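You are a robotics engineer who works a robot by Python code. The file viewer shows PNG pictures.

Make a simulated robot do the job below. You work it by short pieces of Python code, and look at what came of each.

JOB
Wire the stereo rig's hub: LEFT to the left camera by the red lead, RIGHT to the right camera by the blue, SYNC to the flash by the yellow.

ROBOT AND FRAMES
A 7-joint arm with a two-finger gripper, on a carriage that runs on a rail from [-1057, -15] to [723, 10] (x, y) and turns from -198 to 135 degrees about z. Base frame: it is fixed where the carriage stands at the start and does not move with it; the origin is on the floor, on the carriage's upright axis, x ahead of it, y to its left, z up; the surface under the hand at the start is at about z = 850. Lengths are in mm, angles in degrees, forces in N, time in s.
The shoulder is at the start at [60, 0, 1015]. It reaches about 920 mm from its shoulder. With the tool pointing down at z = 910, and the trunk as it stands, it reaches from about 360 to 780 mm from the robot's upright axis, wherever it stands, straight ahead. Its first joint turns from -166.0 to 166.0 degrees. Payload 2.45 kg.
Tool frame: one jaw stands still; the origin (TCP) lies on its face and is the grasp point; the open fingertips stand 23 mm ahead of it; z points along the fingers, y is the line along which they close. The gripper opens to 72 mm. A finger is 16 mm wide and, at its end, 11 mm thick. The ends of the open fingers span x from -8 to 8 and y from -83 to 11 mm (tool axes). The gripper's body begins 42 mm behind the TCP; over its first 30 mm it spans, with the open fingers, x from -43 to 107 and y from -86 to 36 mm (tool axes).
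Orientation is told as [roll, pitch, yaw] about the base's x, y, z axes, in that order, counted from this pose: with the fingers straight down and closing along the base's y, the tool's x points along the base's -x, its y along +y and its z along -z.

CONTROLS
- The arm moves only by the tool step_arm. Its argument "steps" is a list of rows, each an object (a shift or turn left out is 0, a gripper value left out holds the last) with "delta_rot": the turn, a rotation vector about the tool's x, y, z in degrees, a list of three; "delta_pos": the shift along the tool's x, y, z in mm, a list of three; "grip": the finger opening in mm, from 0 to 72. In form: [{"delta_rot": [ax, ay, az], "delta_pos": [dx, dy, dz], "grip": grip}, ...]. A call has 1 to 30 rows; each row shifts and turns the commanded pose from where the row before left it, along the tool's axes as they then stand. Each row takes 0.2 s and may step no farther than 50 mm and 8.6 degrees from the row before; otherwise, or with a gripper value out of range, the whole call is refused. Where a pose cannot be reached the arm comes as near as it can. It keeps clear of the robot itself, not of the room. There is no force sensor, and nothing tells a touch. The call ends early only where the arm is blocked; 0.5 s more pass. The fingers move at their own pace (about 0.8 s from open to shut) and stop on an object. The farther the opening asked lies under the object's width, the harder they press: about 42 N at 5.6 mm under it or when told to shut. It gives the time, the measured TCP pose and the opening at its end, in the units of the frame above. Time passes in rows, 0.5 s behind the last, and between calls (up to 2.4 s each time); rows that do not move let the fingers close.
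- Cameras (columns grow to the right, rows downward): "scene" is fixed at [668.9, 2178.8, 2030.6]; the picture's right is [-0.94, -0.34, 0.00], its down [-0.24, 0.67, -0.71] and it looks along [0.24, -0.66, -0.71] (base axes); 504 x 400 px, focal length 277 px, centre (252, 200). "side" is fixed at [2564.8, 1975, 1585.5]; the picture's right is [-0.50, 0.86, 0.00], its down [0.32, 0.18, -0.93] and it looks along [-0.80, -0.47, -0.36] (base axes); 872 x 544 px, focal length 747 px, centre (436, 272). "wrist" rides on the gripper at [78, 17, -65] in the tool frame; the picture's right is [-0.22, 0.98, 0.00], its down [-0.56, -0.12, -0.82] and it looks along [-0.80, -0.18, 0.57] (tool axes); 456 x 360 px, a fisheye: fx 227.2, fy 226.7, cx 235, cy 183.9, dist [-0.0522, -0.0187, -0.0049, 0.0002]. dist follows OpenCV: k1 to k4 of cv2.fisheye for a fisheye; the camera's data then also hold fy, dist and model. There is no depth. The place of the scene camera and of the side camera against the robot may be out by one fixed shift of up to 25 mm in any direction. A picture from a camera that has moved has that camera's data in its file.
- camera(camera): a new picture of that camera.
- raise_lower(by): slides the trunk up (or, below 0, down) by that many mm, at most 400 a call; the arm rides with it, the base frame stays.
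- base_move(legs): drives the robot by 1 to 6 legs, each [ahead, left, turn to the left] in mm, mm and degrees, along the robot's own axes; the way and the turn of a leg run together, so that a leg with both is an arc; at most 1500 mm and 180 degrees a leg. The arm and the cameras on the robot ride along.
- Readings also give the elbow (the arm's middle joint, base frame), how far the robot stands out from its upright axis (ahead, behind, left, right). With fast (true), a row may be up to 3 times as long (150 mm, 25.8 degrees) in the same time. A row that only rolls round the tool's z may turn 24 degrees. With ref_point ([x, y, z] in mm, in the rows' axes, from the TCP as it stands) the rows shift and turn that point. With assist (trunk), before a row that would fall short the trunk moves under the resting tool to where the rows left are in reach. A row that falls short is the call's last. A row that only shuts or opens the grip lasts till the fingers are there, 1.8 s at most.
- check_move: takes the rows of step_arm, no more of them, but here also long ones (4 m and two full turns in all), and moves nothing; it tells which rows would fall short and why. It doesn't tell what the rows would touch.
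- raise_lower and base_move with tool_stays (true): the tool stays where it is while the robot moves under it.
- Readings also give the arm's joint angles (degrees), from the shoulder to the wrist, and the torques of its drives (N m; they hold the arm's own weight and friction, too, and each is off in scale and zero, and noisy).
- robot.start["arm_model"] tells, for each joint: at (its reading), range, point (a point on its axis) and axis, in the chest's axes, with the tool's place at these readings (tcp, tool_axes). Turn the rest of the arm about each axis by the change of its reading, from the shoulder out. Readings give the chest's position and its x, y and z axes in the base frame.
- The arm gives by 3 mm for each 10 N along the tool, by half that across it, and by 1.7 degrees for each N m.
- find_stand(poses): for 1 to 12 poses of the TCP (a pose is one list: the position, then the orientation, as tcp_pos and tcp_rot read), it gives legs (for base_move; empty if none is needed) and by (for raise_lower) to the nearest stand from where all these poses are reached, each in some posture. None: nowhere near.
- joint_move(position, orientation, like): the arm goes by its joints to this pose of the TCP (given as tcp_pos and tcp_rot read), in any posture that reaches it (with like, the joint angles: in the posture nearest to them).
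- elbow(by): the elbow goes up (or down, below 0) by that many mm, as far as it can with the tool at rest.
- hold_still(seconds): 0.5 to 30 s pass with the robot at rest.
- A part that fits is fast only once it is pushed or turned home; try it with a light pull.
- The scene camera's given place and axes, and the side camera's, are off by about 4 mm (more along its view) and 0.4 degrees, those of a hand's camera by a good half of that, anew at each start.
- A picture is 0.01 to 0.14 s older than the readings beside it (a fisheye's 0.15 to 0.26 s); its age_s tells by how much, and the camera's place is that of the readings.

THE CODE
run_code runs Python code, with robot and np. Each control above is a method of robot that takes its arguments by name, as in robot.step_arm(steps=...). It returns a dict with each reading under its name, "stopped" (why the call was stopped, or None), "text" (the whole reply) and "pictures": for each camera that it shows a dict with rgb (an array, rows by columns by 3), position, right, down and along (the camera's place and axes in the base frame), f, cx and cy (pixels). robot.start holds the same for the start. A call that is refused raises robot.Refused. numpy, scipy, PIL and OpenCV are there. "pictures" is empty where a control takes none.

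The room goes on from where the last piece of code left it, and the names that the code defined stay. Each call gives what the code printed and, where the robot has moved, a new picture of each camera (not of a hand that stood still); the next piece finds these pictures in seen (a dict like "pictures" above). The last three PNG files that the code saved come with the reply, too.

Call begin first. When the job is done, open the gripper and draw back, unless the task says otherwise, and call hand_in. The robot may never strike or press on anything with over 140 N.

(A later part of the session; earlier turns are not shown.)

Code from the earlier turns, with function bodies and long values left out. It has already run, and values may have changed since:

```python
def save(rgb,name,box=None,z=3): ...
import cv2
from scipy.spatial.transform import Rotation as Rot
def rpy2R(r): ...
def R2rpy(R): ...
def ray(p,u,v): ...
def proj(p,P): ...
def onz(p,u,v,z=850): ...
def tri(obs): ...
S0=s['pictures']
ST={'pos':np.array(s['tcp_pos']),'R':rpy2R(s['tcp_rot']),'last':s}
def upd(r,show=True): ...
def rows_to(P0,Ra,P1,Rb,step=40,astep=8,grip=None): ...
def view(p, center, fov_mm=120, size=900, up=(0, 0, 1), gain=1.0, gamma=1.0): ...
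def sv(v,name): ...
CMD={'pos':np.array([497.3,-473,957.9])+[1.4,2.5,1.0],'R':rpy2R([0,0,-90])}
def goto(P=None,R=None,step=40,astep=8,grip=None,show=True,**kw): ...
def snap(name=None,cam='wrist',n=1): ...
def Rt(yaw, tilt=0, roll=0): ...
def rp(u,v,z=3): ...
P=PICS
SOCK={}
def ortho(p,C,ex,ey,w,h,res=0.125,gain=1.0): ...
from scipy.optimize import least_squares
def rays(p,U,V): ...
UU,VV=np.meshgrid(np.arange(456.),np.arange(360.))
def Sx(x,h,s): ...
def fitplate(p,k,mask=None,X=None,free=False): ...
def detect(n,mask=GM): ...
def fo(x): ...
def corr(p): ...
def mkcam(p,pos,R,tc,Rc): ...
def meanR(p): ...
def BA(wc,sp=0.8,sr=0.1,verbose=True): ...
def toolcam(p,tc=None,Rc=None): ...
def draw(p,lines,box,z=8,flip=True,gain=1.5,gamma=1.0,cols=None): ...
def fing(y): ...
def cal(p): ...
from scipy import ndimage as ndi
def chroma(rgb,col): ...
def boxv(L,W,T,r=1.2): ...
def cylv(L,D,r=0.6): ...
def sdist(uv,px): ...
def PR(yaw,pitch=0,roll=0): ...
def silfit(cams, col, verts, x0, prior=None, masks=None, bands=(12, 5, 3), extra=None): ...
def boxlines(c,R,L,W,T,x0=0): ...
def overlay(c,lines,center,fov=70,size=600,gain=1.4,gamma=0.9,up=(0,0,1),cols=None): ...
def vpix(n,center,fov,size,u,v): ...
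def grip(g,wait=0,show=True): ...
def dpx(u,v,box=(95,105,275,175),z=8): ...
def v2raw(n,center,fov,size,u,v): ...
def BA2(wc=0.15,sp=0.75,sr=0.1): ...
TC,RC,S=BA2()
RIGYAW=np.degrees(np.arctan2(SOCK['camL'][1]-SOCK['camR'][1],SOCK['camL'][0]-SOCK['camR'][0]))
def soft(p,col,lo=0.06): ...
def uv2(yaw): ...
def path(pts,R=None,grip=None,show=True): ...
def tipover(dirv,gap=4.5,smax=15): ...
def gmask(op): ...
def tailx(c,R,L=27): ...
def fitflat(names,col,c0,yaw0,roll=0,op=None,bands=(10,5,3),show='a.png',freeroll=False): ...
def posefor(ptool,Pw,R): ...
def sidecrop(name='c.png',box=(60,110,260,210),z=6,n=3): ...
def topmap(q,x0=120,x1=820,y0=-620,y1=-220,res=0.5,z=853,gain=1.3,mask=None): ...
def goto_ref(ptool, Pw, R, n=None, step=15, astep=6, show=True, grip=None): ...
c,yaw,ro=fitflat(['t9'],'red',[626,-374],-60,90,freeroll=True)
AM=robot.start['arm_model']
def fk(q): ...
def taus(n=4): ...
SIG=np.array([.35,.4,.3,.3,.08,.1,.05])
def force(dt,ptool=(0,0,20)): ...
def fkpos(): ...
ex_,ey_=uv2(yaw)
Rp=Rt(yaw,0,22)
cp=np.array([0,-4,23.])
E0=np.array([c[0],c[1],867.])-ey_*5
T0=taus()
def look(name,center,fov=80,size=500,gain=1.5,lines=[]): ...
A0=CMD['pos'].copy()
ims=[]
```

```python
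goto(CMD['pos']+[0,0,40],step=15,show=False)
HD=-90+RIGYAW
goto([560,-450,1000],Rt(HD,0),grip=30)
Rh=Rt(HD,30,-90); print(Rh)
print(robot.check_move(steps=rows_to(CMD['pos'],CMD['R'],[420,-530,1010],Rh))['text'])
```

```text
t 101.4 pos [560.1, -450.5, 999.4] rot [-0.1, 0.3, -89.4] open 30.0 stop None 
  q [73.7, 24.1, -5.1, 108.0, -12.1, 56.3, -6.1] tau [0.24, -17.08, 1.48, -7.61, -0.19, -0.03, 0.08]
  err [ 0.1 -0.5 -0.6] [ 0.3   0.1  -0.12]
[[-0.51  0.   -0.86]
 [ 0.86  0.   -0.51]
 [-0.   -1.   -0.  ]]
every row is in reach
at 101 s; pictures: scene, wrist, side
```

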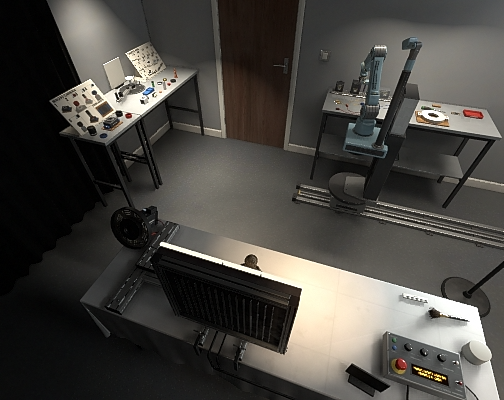

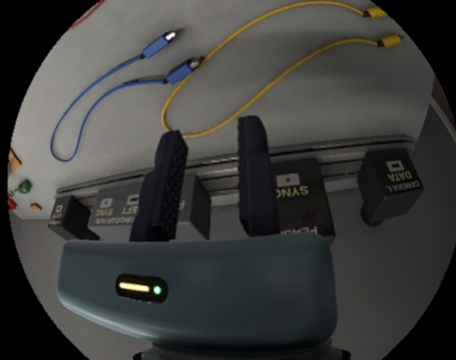

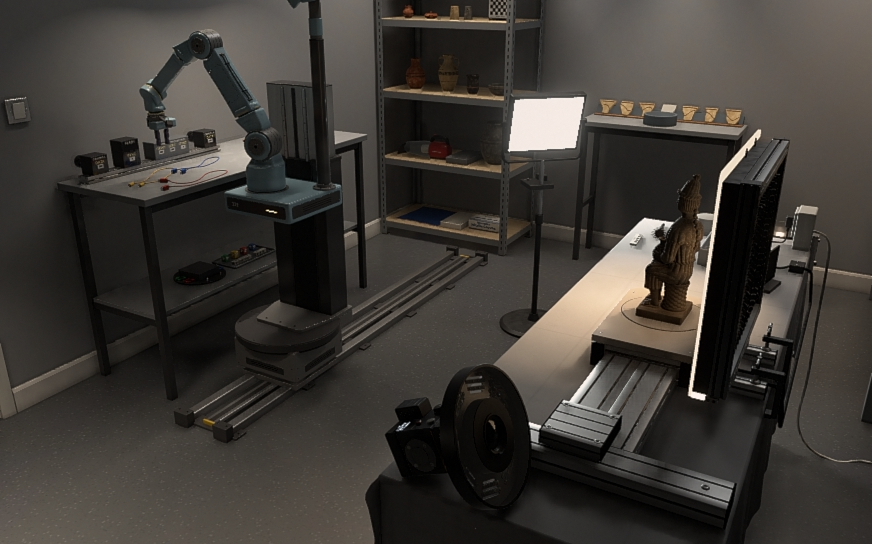

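```python
LO=np.array(AM['range'])[:,0];HI=np.array(AM['range'])[:,1]
def ik(Pw,R,chest,q0,wt=1.0):
    def f(q):
        t,Rq,Ps,As=fk(q)
        return np.concatenate([(t+chest-Pw),5*Rot.from_matrix(Rq@R.T).as_rotvec(degrees=True),[wt*As[5][2]],0.0005*(q-q0)])
    o=least_squares(f,np.clip(q0,LO+1,HI-1),bounds=(LO,HI)); t,Rq,Ps,As=fk(o.x)
    return o.x,np.abs(o.fun[:6]).max(),np.degrees(np.arcsin(As[5][2])),Ps[3]+chest
for bx in (200,300,400,500,600,700):
    for cz in (1015,1100):
        q,e,tl,el=ik(np.array([399,-568,906.]),Rh,np.array([bx,5,cz]),np.array([50,45,-40,110,-60,80,0.]))
        print(bx,cz,np.round(q),round(e,2),round(tl,1),el)
```

```text
200 1015 [ 37.  68. -34.  90. -90.  78.  34.] 0.0 -45.6 [ 555.2  -247.16 1139.54]
200 1100 [ 40.  77. -30.  84. -90.  81.  39.] 0.0 -42.6 [ 556.7  -268.45 1158.57]
300 1015 [ 39.  69. -44. 100. -90.  61.  50.] 0.0 -33.8 [ 647.9  -258.88 1132.13]
300 1100 [ 42.  78. -39.  95. -90.  65.  54.] 0.0 -30.5 [ 645.05 -281.66 1152.97]
400 1015 [ 40.  78. -59. 107. -90.  39.  69.] 0.0 -18.1 [ 748.36 -276.25 1078.09]
400 1100 [ 43.  85. -52. 101. -90.  45.  71.] 0.0 -16.1 [ 735.65 -295.25 1109.88]
500 1015 [  51.   78.  -60.  109. -114.   38.   90.] 0.0 -0.2 [ 789.   -326.34 1078.29]
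500 1100 [  53.   87.  -54.  103. -108.   42.   90.] 0.0 -0.2 [ 781.42 -337.34 1096.59]
600 1015 [  69.   71.  -48.  106. -135.   53.   90.] 0.0 -0.1 [ 772.37 -370.84 1126.12]
600 1100 [  72.   80.  -43.  101. -132.   58.   90.] 0.0 -0.1 [ 761.51 -387.51 1143.19]
700 1015 [  85.   69.  -43.  100. -148.   57.   90.] 0.0 -0.1 [ 771.19 -384.98 1133.41]
700 1100 [  86.   79.  -40.   94. -145.   62.   90.] 0.0 -0.1 [ 761.01 -399.9  1147.84]
at 101 s; pictures: none, as the robot has not moved
```

```python
goto_ref([0,0,0],[430,-500,1000],Rh,step=20,astep=6)
t,R,Ps,As=fk(ST['last']['joint angles']); ch=np.array(ST['last']['chest position']); print(Ps+ch,As)
p=sidecrop('c.png',(90,40,290,190),6)
p2=snap(cam='scene',n=3); save(np.clip(p2['rgb']*1.3,0,255).astype(np.uint8),'a.png',(320,30,420,130),9)
```

```text
t 105.1 pos [429.7, -500.6, 1000.8] rot [-90.0, -0.1, -59.2] open 30.0 stop None 
  q [36.2, 54.1, -50.4, 121.3, -107.6, 58.1, 62.4] tau [-0.19, -18.75, -5.29, -3.36, -0.29, 0.92, 0.08]
  err [-0.3 -0.6  0.8] [-0.09 -0.05  0.08]
[[ 462.2     6.1   846.  ]
 [ 462.2     6.1  1014.4 ]
 [ 541.81  -52.15 1085.75]
 [ 721.69 -220.31 1232.66]
 [ 691.18 -301.6  1164.21]
 [ 587.41 -405.52  999.81]
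 [ 527.48 -441.69  999.82]] [[ 0.    0.   -1.  ]
 [ 0.59  0.81  0.  ]
 [ 0.65 -0.48  0.59]
 [ 0.74  0.25 -0.62]
 [-0.47 -0.47 -0.75]
 [-0.82  0.4  -0.4 ]
 [-0.86 -0.52  0.  ]]
at 105 s; pictures: scene, wrist, side, c.png, a.png
```

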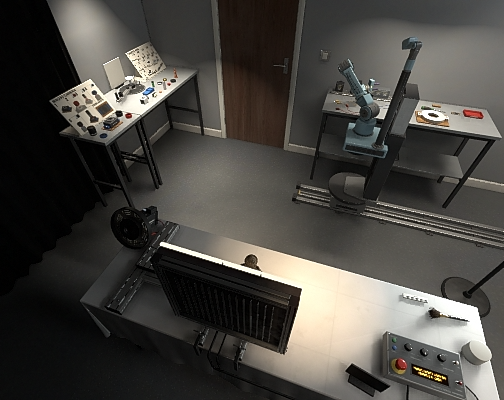

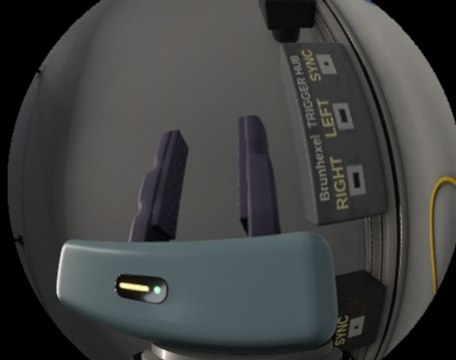

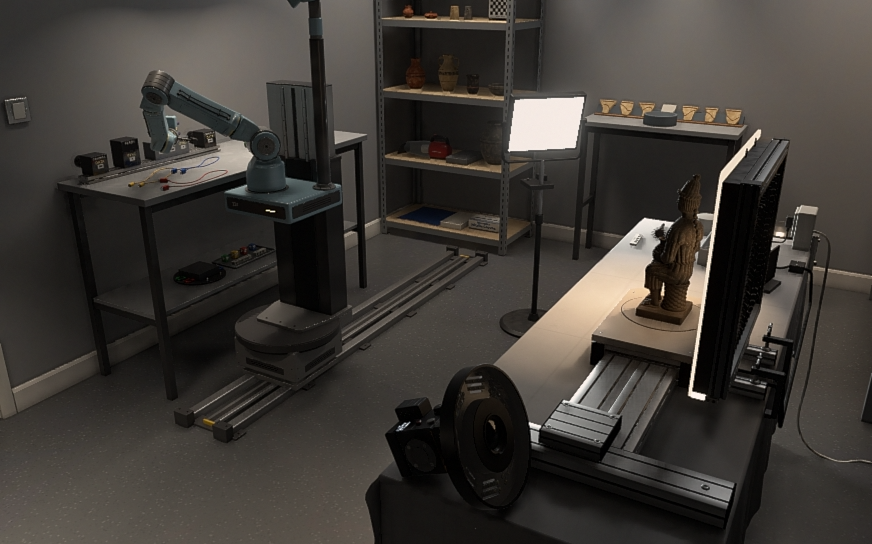

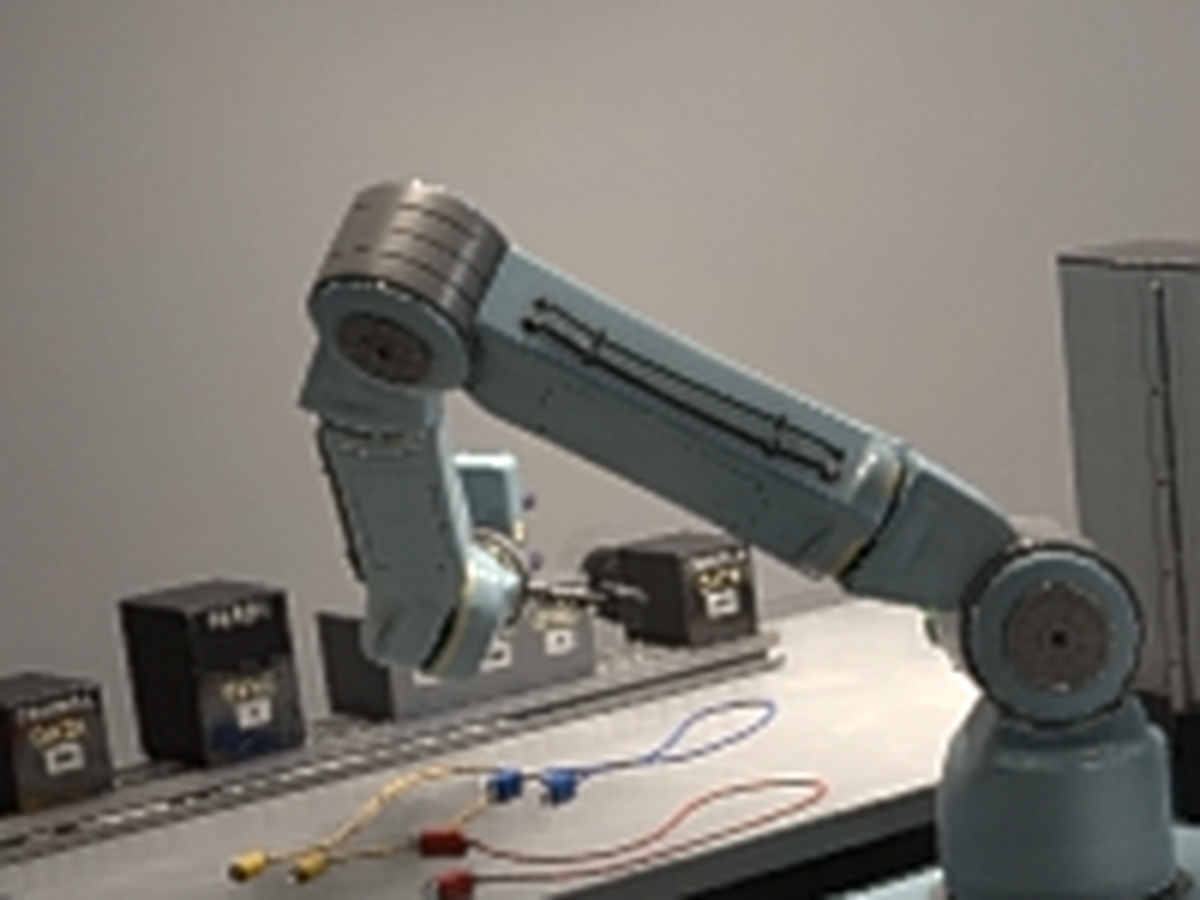

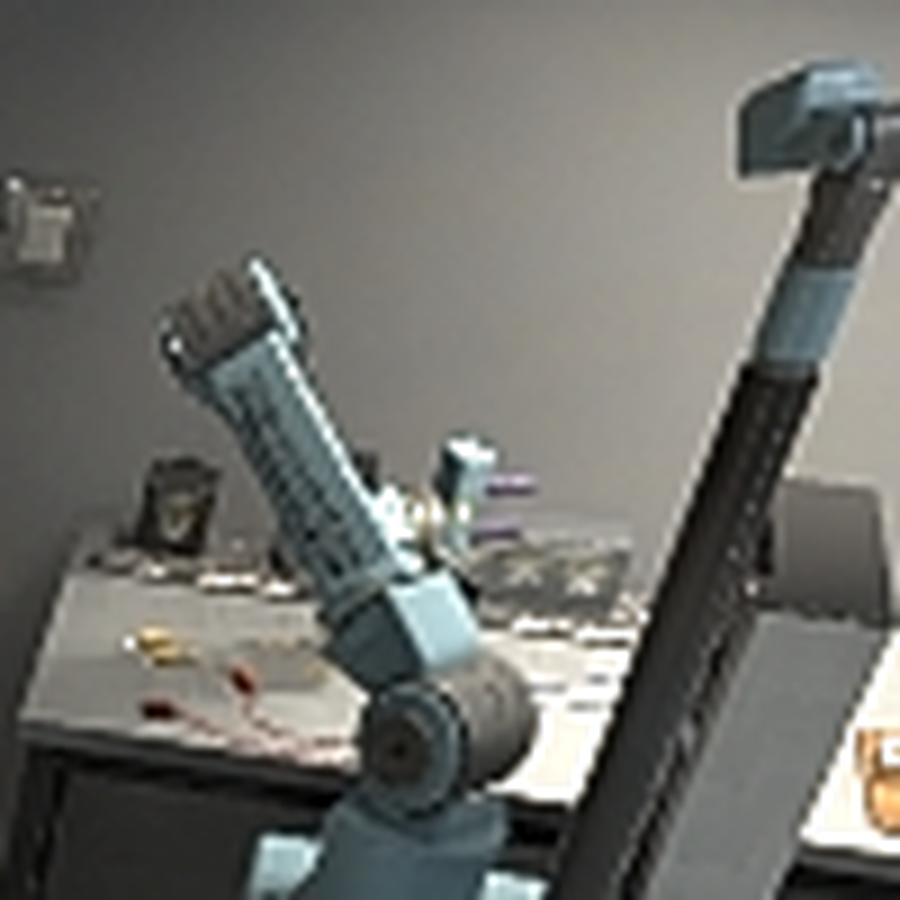

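```python
so=[('camL',(255,331)),('flash',(412,294)),('RIGHT',(557,260)),('LEFT',(612,247)),('SYNC',(666,234)),('camR',(802,203))]
def fs(d):
    q=dict(S0['side']); q['position']=q['position']+d
    return np.concatenate([proj(q,SOCK[k])-[50+(a[0]+.5)/5-.5,100+(a[1]+.5)/5-.5] for k,a in so]+[d/30])
SD=least_squares(fs,np.zeros(3)).x; print(SD,fs(SD))
def sidecal(p): q=dict(p); q['position']=p['position']+SD; return q
def circ(c,a,r):
    a=np.array(a,float)/np.linalg.norm(a); u=np.cross(a,[0,0,1.]); u/=np.linalg.norm(u); v=np.cross(a,u)
    return [c+r*(np.cos(t)*u+np.sin(t)*v) for t in np.linspace(0,2*np.pi,40)]
W6=Ps[5]+ch; a6=As[5]
lines=[circ(W6+a6*k,a6,40) for k in(-30,0,30)]+[[W6-a6*60,W6+a6*60],[W6,W6-[0,0,56]]]
a=draw(sidecal(p),lines,(130,110,200,170),z=12,flip=False,gain=1.4); b=draw(sidecal(p),[],(130,110,200,170),z=12,flip=False,gain=1.4)
sv(np.hstack([a,b]),'a.png')
```

```text
[-3.99  9.79  4.53] [-0.23  0.2  -0.09  0.13  0.2  -0.07  0.23 -0.08  0.14 -0.02 -0.18 -0.22 -0.13  0.33  0.15]
at 105 s; pictures: a.png
```

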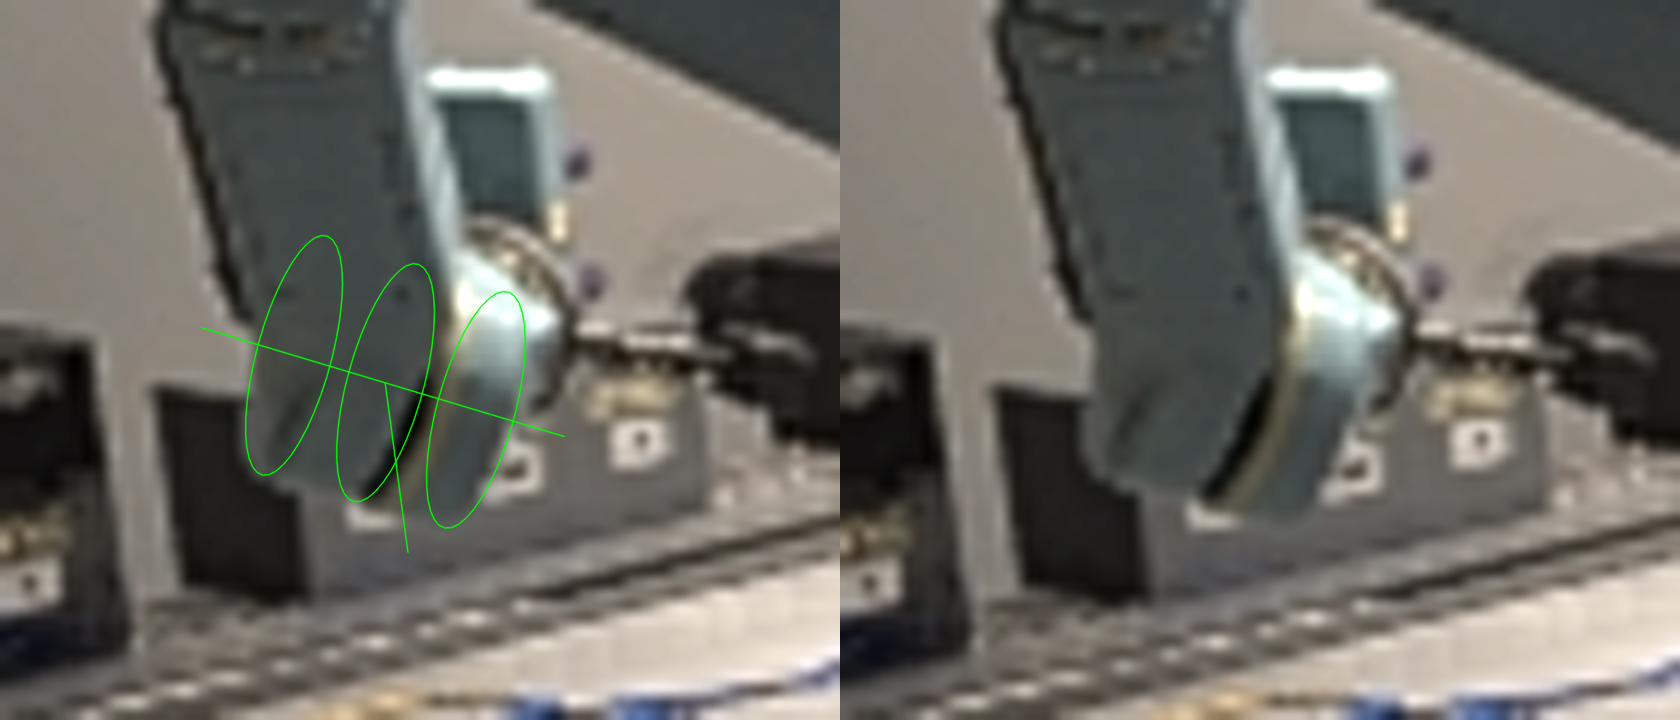

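```python
goto_ref([0,0,0],[560,-440,1000],Rt(-70,0),step=20,astep=7,show=False)
goto([645,-365,905],Rt(-60,0),grip=45)
snap('v0',n=2)
c,yaw,ro=fitflat(['v0'],'red',[632,-368],-60,90,freeroll=True,bands=(14,8,4,3))
```

```text
t 109.4 pos [644.6, -364.4, 905.6] rot [0.2, 0.2, -60.3] open 44.8 stop None 
  q [64.0, 28.3, 0.6, 123.5, -8.7, 32.9, -11.7] tau [0.29, -17.54, 1.54, -5.35, -0.06, -0.06, 0.12]
  err [-0.4  0.6  0.6] [ 0.27 -0.07 -0.3 ]
fit [ 634.94 -366.54  -56.82   92.94] rms 0.116 sd [0.08 0.13 0.44 0.58]
at 109 s; pictures: scene, wrist, side, a.png
```

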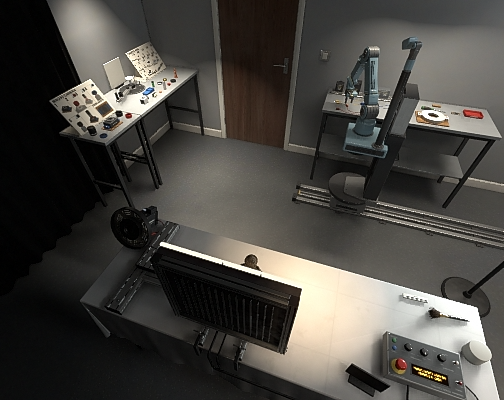

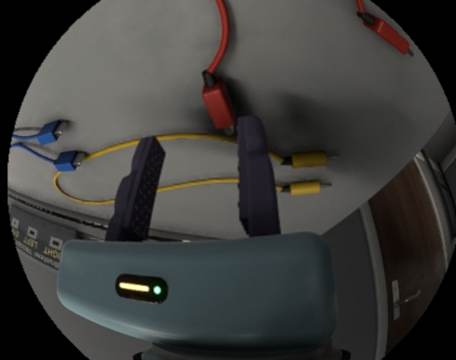

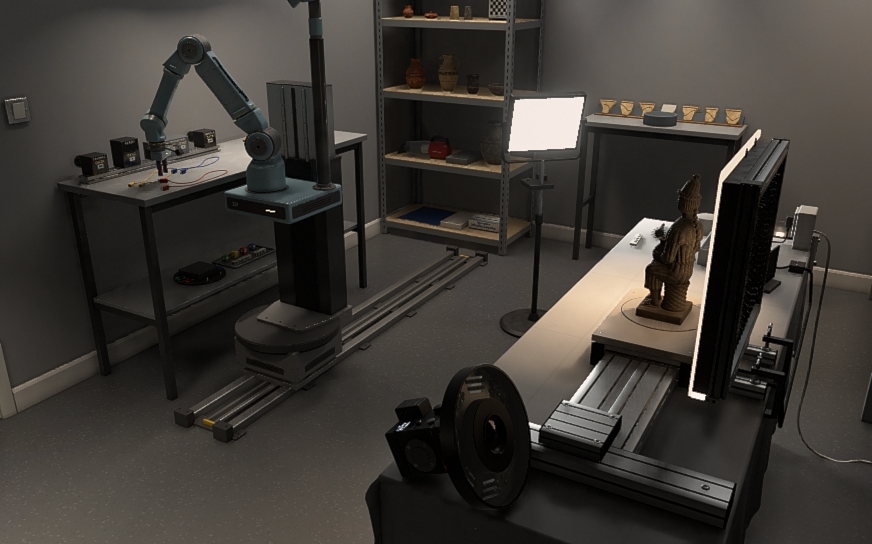

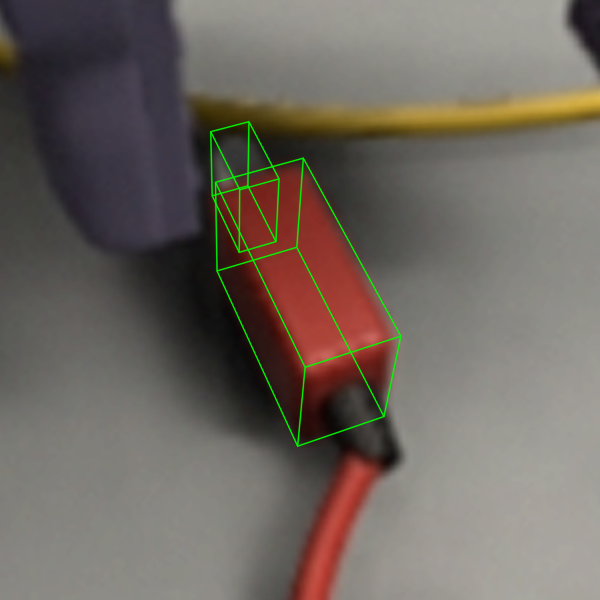

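```python
hd=yaw-90; ex_,ey_=uv2(hd)
goto(CMD['pos']+[0,0,10],grip=72,show=False)
goto(c+ey_*28-ex_*15+[0,0,50],Rt(hd,15),show=False)
goto(c+ey_*28-ex_*15+[0,0,36],Rt(hd,15))
snap('v1',n=4); q=cal('v1')
fx,fy=uv2(yaw)
im=ortho(q,c+fy*5.5,fx,[0,0,-1],70,36,res=0.05,gain=1.6).copy()
for k in range(-30,31,5): cv2.line(im,(int(700+k/0.05),0),(int(700+k/0.05),20 if k%10 else 40),(0,255,0),1)
for k in range(-15,16,5): cv2.line(im,(0,int(360+k/0.05)),(20 if k%10 else 40,int(360+k/0.05)),(0,255,0),1)
im2=ortho(q,c,fx,[0,0,-1],70,36,res=0.05,gain=1.6)
sv(np.vstack([im,im2]),'a.png')
# table touch
goto(CMD['pos']+[0,0,20],show=False)
goto([720,-340,910],Rt(-90,0),grip=10,show=False)
goto([720,-340,878],step=10); T0=taus(); z0=ST['pos'][2]; f0=fkpos(); print(f0)
for i in range(8):
    goto(CMD['pos']+[0,0,-1],show=False); F=force(taus(2)-T0); print(CMD['pos'][2],ST['pos'],fkpos(),F)
    if F[2]>5: break
goto(CMD['pos']+[0,0,35],step=10)
```

```text
t 113.3 pos [661.4, -383.1, 895.2] rot [-0.1, -15.0, -146.8] open 71.8 stop None 
  q [29.2, 37.3, -35.7, 119.9, 3.4, 33.1, 68.8] tau [-0.03, -18.26, -2.43, -5.16, -0.25, -0.1, 0.0]
  err [-1.41 -1.33  0.43] [ 0.08  0.05 -0.  ]
t 117.3 pos [720.6, -339.6, 878.8] rot [0.1, 0.1, -90.1] open 9.9 stop None 
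  q [47.5, 33.4, -7.1, 120.7, 1.0, 30.6, 20.8] tau [-0.02, -18.61, 1.12, -5.72, -0.11, 0.01, 0.16]
  err [0.6 0.4 0.8] [ 0.1 -0.1 -0.1]
[ 722.23 -338.29  877.97]
877.0 [ 720.3 -340.2  876.7] [ 721.64 -337.49  876.12] [-0.12  0.07  0.01]
876.0 [ 719.7 -341.3  875.7] [ 722.39 -338.64  875.24] [ 0.24  0.38 -0.1 ]
875.0 [ 720.8 -340.9  874. ] [ 721.84 -339.1   874.49] [-0.38  0.08 -0.14]
874.0 [ 719.6 -341.6  874.1] [ 722.   -339.37  873.74] [-0.16  0.   -0.54]
873.0 [ 719.6 -341.6  873.6] [ 722.53 -338.97  872.95] [ 0.25 -0.47  1.31]
872.0 [ 719.6 -341.6  873.6] [ 722.53 -339.03  872.95] [-0.02  0.35  4.96]
871.0 [ 719.6 -341.6  873.6] [ 722.43 -339.03  872.95] [-0.23  0.4   7.9 ]
t 126.8 pos [719.7, -341.2, 905.7] rot [0.1, 0.0, -90.1] open 9.9 stop None 
  q [46.6, 29.9, -8.3, 119.9, -1.0, 35.6, 20.0] tau [0.38, -17.44, 0.56, -5.85, -0.16, 0.09, 0.03]
  err [-0.3 -1.2 -0.3] [-0.  -0.1 -0.1]
at 127 s; pictures: scene, wrist, side, a.png
```

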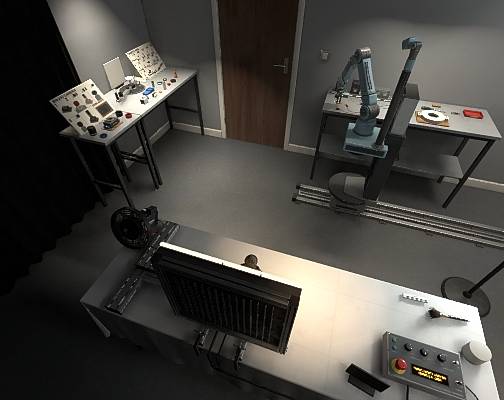

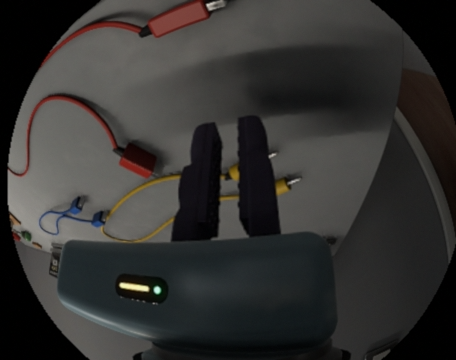

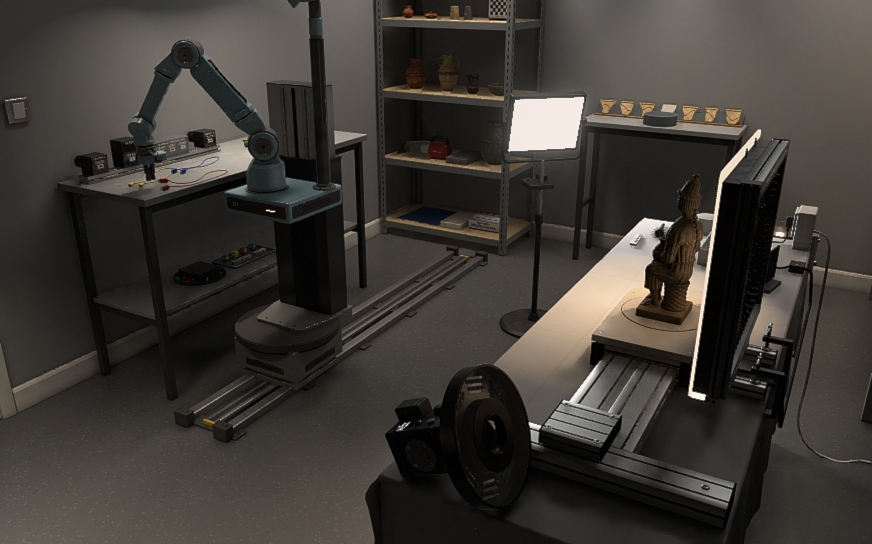

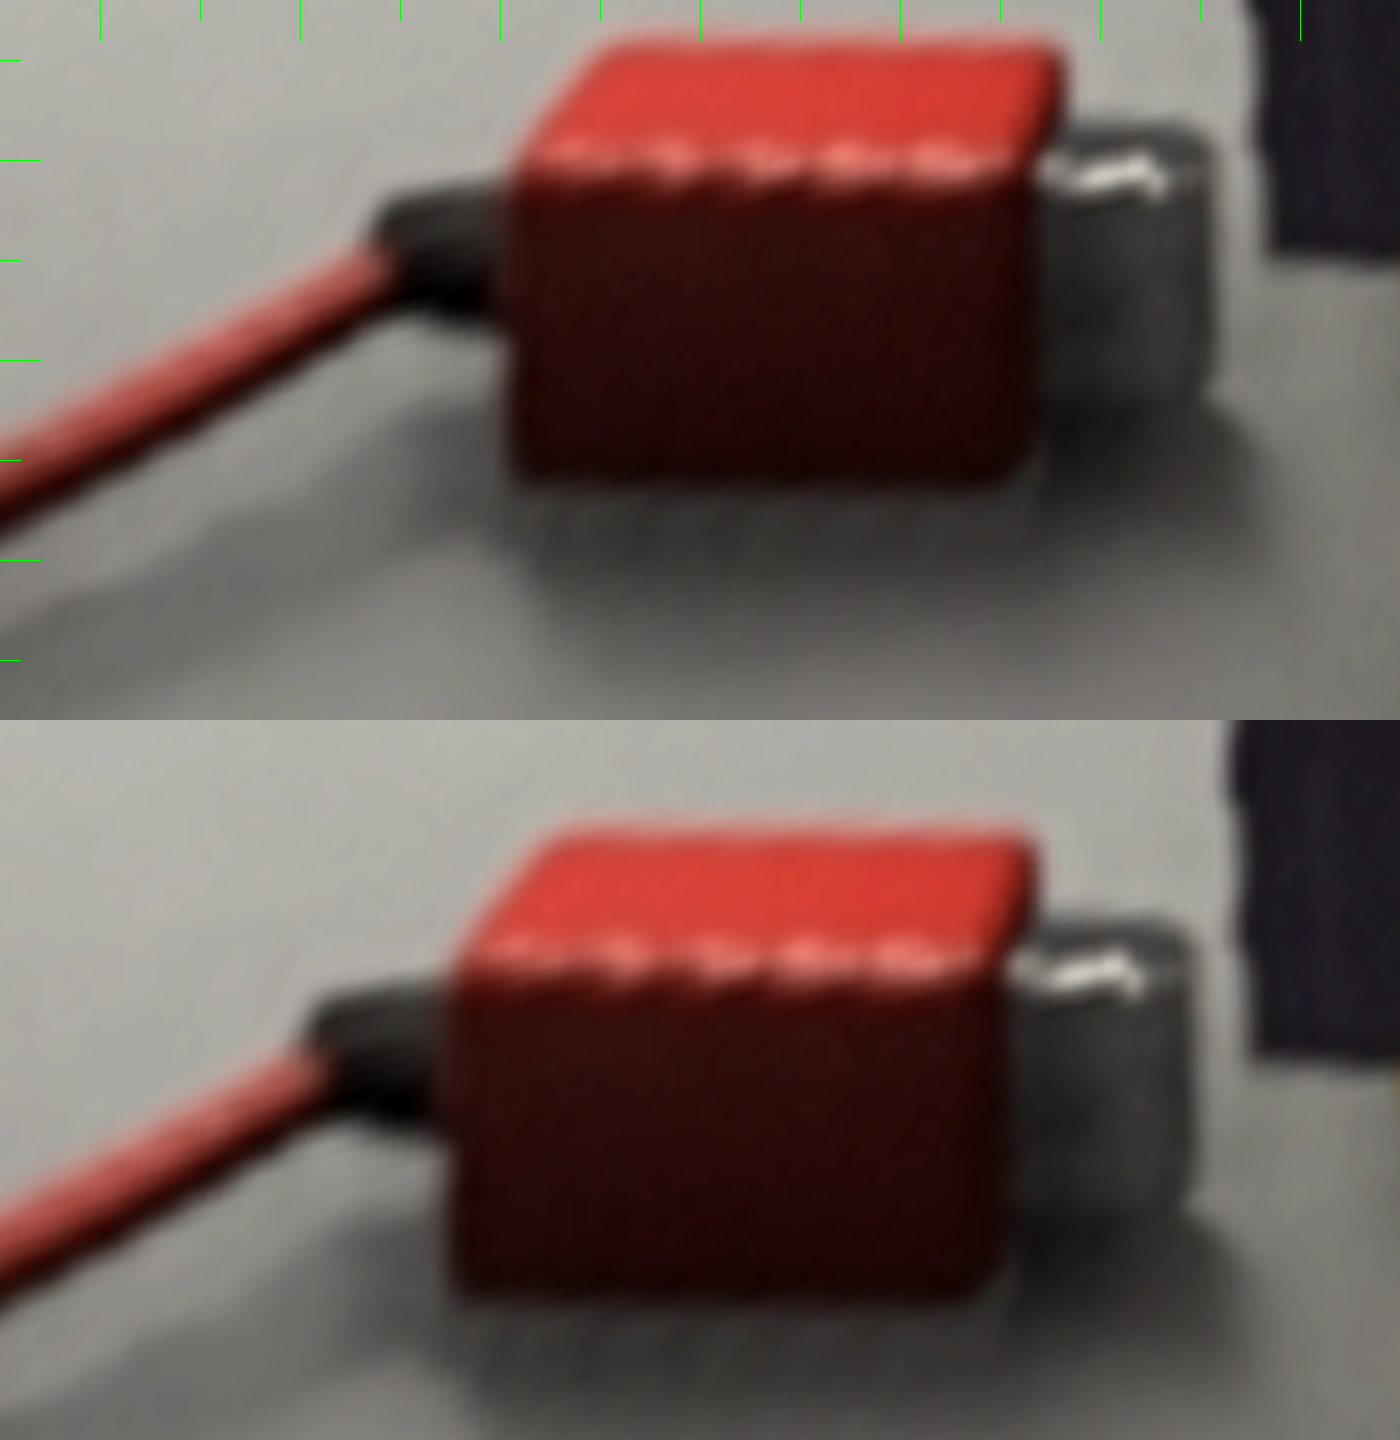

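```python
ZT=850.3; DIM=(26.3,16.5,11); TIPL=9.5
TC=TC+[0,-0.8,0]
def fitflat(names,col,c0,yaw0,roll=90,op=None,bands=(10,5,3),show='a.png',freeroll=False,freez=0):
    cams=[cal(n) for n in names]; op=ST['last']['opening'] if op is None else op
    def pose(x):
        ro=x[3] if freeroll else roll
        h=abs(np.sin(np.radians(ro)))*DIM[1]/2+abs(np.cos(np.radians(ro)))*5.5
        return np.array([x[0],x[1],ZT+h+x[4]*freez]),PR(x[2],0,ro)
    V=boxv(*DIM)
    vf=lambda x,i: V@pose(x)[1].T+pose(x)[0]
    x,rms,sd=silfit(cams,col,vf,[c0[0],c0[1],yaw0,roll,0],prior=lambda x:[(x[3]-roll)/20,x[4]],masks=[gmask(op)]*len(cams),bands=bands,extra=lambda x,i:tailx(*pose(x)))
    c,R=pose(x); print('fit',x,'rms',round(rms,3),'sd',sd)
    if show: sv(np.hstack([overlay(cm,boxlines(c,R,*DIM)+boxlines(c,R,TIPL,12.5,5,DIM[0]/2+TIPL/2),c,size=600) for cm in cams]),show)
    return c,x[2],x[3]
c=np.array([635.9,-368.5,ZT+8.25])
PC=np.array([-1.35,-5.5,20.9])
Rg=Rt(yaw,30)
grip(30)
goto_ref(PC+[0,-5,0],c+[0,0,35],Rg,show=False)
goto_ref(PC+[0,-5,0],c+[0,0,5],Rg,step=8)
snap('v2',n=3); c,yaw,ro=fitflat(['v2'],'red',c,yaw,90,freez=1)
q=cal('v2'); print('in tool',q['tR'].T@(c-q['tp']))
sidecrop();
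```

```text
t 127.4 pos [719.7, -341.3, 905.8] rot [0.1, 0.0, -90.1] open 30.0 stop None 
  q [46.6, 29.9, -8.3, 119.9, -1.1, 35.6, 20.0] tau [-0.45, -17.73, 0.47, -6.02, -0.16, 0.07, 0.13]
t 130.6 pos [636.4, -353.8, 881.1] rot [0.3, -30.0, -57.2] open 30.0 stop None 
  q [67.1, 28.3, 1.5, 143.8, -4.4, -25.6, 8.6] tau [0.42, -14.8, 1.24, -3.37, -0.02, -0.73, 0.09]
  err [-1.93 -0.77  0.13] [ 0.14 -0.22 -0.23]
fit [ 625.71 -354.09  -66.02   90.      4.22] rms 0.347 sd [ 0.25  0.72  0.41 20.    0.27]
in tool [ 13.71 -10.02  13.07]
at 131 s; pictures: scene, wrist, side, a.png, c.png
```

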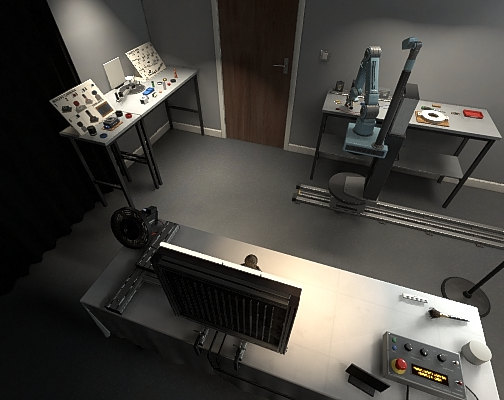

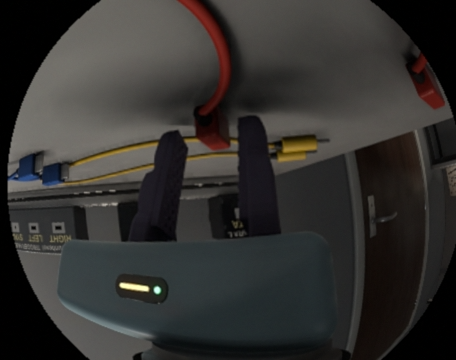

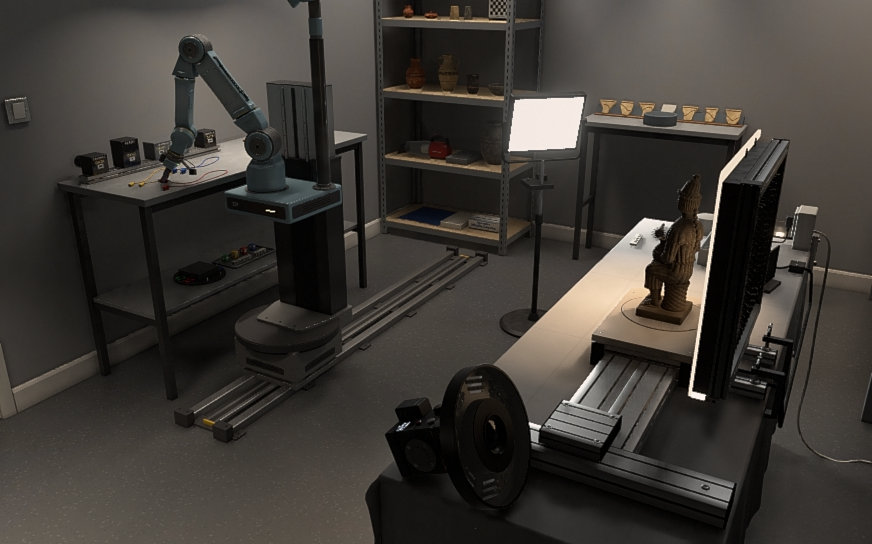

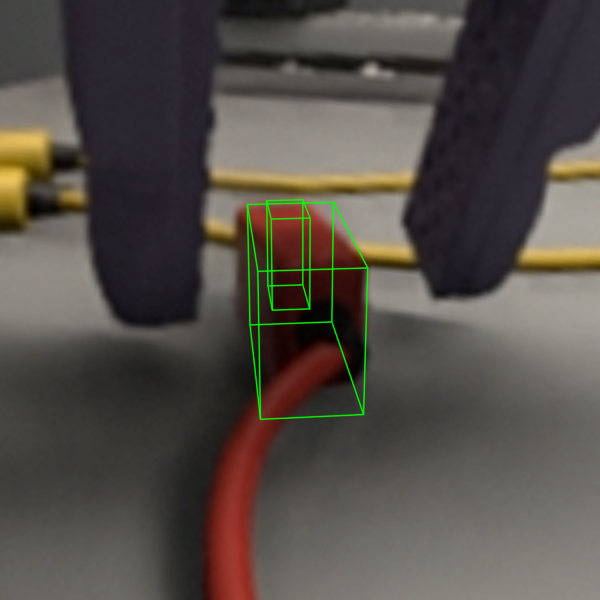

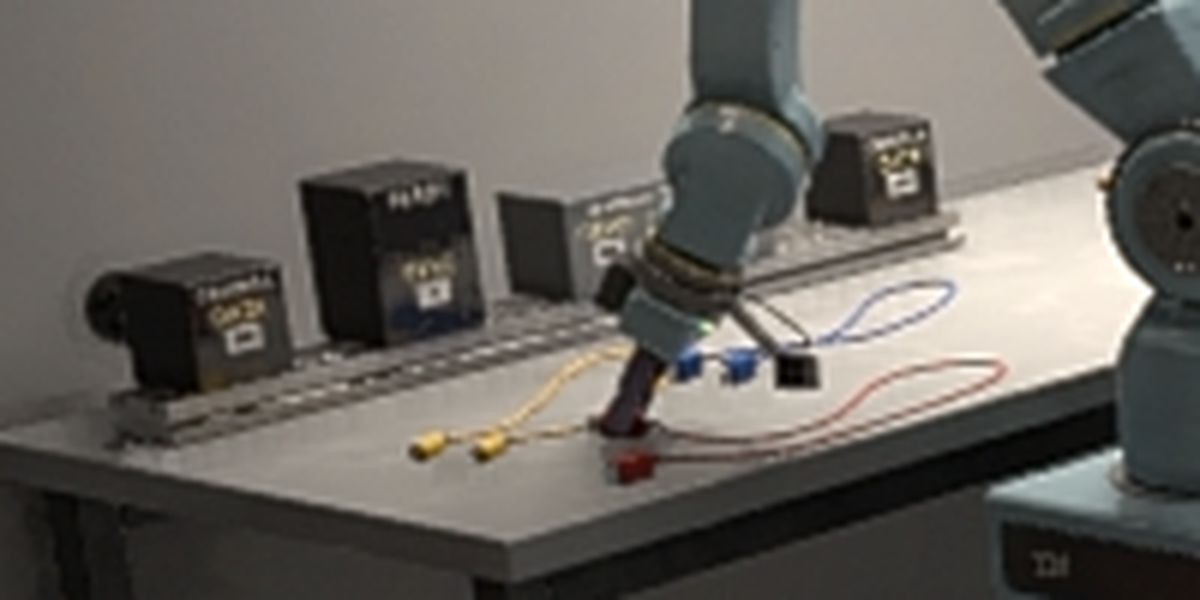

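```python
c=np.array([635.9,-368.5,ZT+8.25]); yaw=-56.82
def pluglines(c,R,tip=True): return boxlines(c,R,*DIM)+(boxlines(c,R,TIPL,12.5,5,DIM[0]/2+TIPL/2) if tip else [])
q=cal('v2')
sv(np.hstack([overlay(q,pluglines(c,PR(yaw,0,90),False),c,fov=50,size=700,gain=2,gamma=0.7),overlay(q,[],c,fov=50,size=700,gain=2,gamma=0.7)]),'a.png')
print(q['tR'].T@(c-q['tp']))
```

```text
[ 0.55 -9.33 25.55]
at 131 s; pictures: a.png
```

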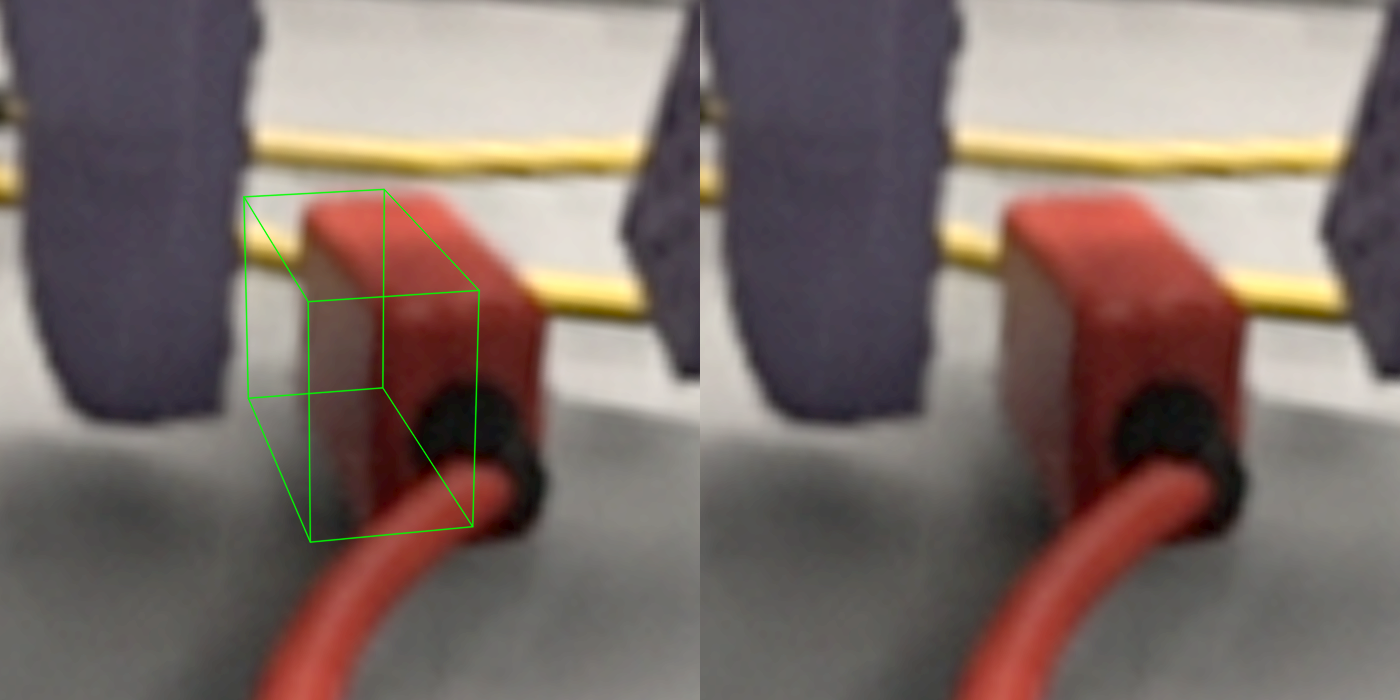

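```python
def RPT(tilt,dy=0,dp=0,dr=0):
    # plug axes (x tip, y wide, z thin) in tool frame for an on-edge plug held with given tilt
    Rw=Rt(0,tilt); return Rw.T@PR(dy,dp,90+dr)
def cablemask(p,col,ptail,Rp):
    # coloured pixels outside the plug's own outline, behind the tail
    return None
def fithand(p,col,c0,tilt,op,sig=(1.5,4,3,1.5,0.7,1.0),bands=(6,3,2.5),show='a.png',cut=None,gain=2):
    q=toolcam(p); V=boxv(*DIM); Rw=Rt(0,tilt); c0=np.array(c0,float)
    def pose(x): return c0+Rw.T@x[:3],RPT(tilt,*x[3:])
    mk=gmask(op); sm=soft(q,col)>0.5
    x=np.zeros(6)
    for b in bands:
        c,R=pose(x); uv=proj(q,V@R.T+c); sd_=sdist(uv,np.stack([UU.ravel(),VV.ravel()],1)).reshape(360,456)
        far=sm&(sd_>b+1)&(sd_<b+8); m2=mk|ndi.binary_dilation(far,iterations=int(b+4))
        if cut is not None: m2=m2|cut
        x,rms,sd=silfit([q],col,lambda x,i:V@pose(x)[1].T+pose(x)[0],x,prior=lambda x:x/np.array(sig)*2,masks=[m2],bands=(b,),extra=lambda x,i:tailx(*pose(x)))
    c,R=pose(x); print('hand fit d',x,'rms',round(rms,3),'c',c)
    if show:
        up=Rw.T@[0,0,1]
        sv(np.hstack([overlay(q,pluglines(c,R,False),c,fov=45,size=600,gain=gain,gamma=0.7,up=up),overlay(q,[],c,fov=45,size=600,gain=gain,gamma=0.7,up=up)]),show)
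    return c,R,x
ct,Rp,x=fithand(P['v2'],'red',[0.3,-13.5,26],30,30,show='b.png')
want=PC+[0,-1.2,0]
d=CMD['R']@(ct-want); print(d)
goto(CMD['pos']+[d[0],d[1],0],step=3,show=False)
goto([CMD['pos'][0],CMD['pos'][1],ZT+8.25+17.4],step=3)
snap('v3',n=3); ct,Rp,x=fithand(P['v3'],'red',want,30,30)
```

```text
hand fit d [-3.12 -0.19  0.41 -2.02 -2.1  -0.04] rms 0.302 c [  2.79 -13.69  24.08]
[-6.94 -2.15 -4.83]
t 132.0 pos [632.2, -355.0, 876.3] rot [0.3, -30.0, -57.2] open 30.0 stop None 
  q [68.3, 29.2, 1.5, 143.8, -5.2, -26.7, 8.7] tau [-0.62, -15.12, 1.06, -3.53, -0.05, -0.65, 0.06]
  err [0.81 0.18 0.35] [ 0.14 -0.22 -0.23]
hand fit d [-2.75  0.3   0.4  -0.71 -0.13 -0.2 ] rms 0.204 c [ 0.83 -6.4  19.18]
at 132 s; pictures: scene, wrist, side, b.png, a.png
```

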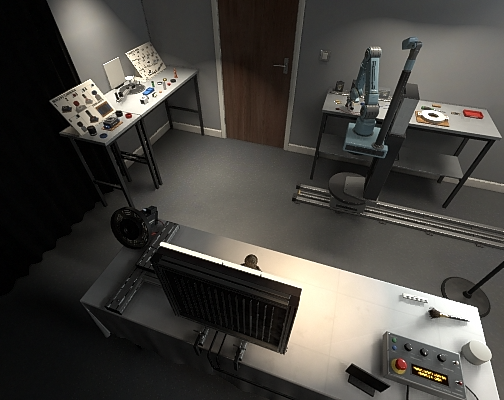

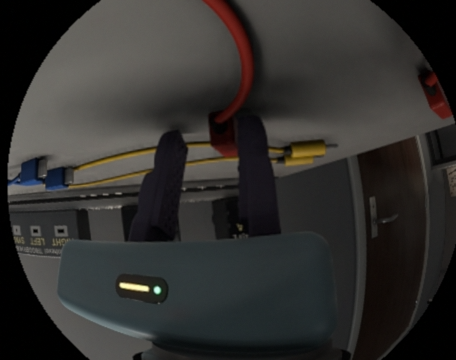

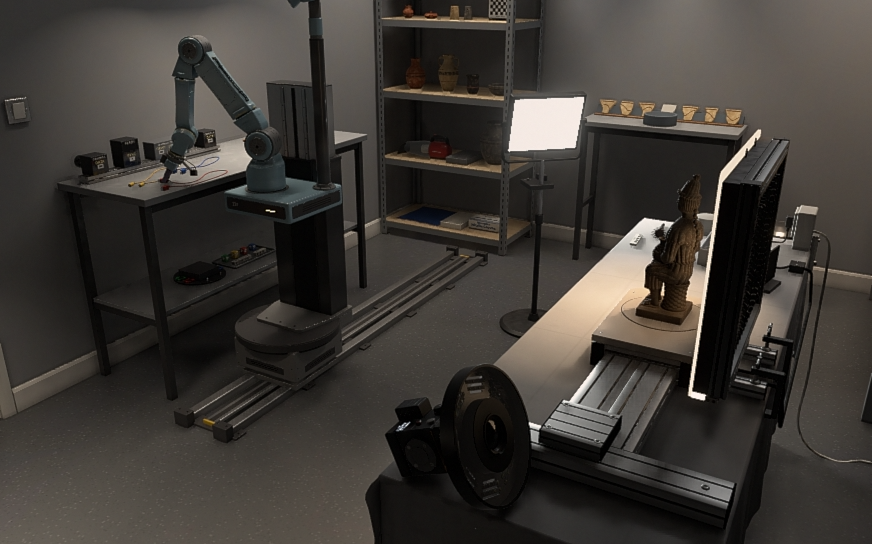

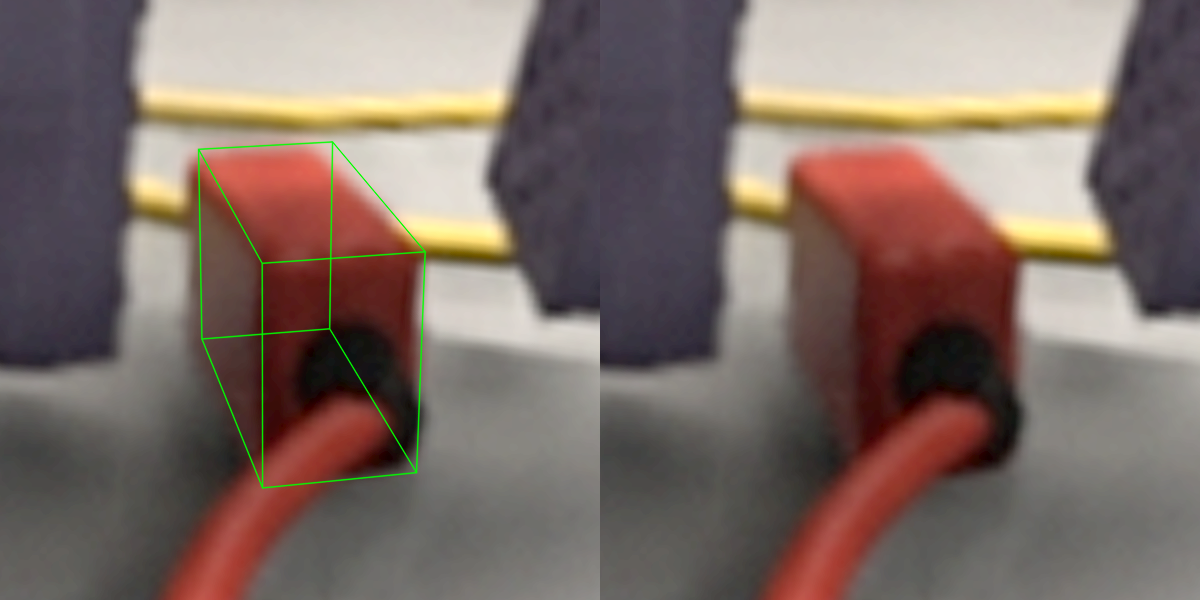

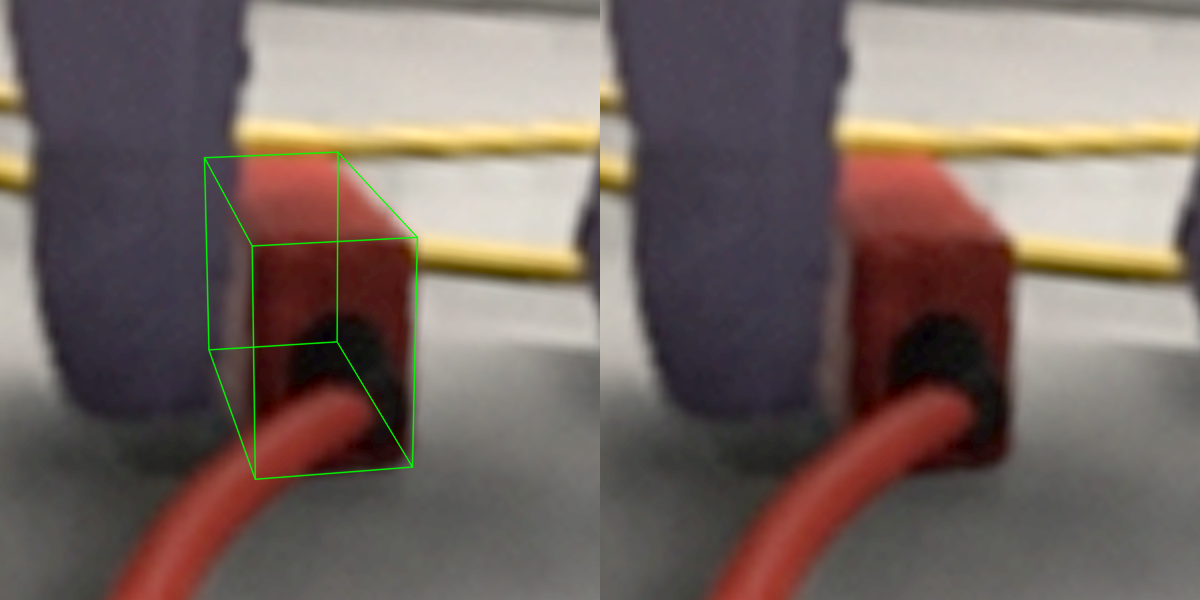

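```python
r=grip(0,3)
snap('v4',n=3)
goto(CMD['pos']+[0,0,8],step=4,show=False)
goto_ref(PC,[620,-400,910],Rt(-62,25),step=10)
snap('v5',n=3); op=ST['last']['opening']
ct,Rp,x=fithand(P['v4'],'red',PC+[1,0,-1],30,op,show='b.png')
ct,Rp,x=fithand(P['v5'],'red',PC+[1,0,-1],30,op)
```

```text
t 133.6 pos [632.2, -355.0, 876.3] rot [0.3, -30.0, -57.2] open 11.0 stop None 
  q [68.3, 29.2, 1.5, 143.8, -5.2, -26.7, 8.7] tau [0.02, -15.38, 1.26, -3.45, -0.16, -0.55, 0.06]
t 136.0 pos [619.9, -388.6, 929.2] rot [0.4, -25.1, -62.2] open 11.0 stop None 
  q [76.3, 22.1, 8.1, 135.2, -14.4, -2.4, 8.0] tau [-0.49, -14.17, 1.72, -5.05, -0.11, -0.55, 0.14]
  err [-0.24 -0.06  0.83] [ 0.08 -0.37 -0.03]
hand fit d [-2.16  0.66  1.42  0.09 -0.24 -0.09] rms 0.184 c [ 0.81 -4.84 17.6 ]
hand fit d [-5.1   1.87  2.6   0.06 -0.33 -0.13] rms 0.348 c [ 2.76 -3.63 15.1 ]
at 136 s; pictures: scene, wrist, side, b.png, a.png
```

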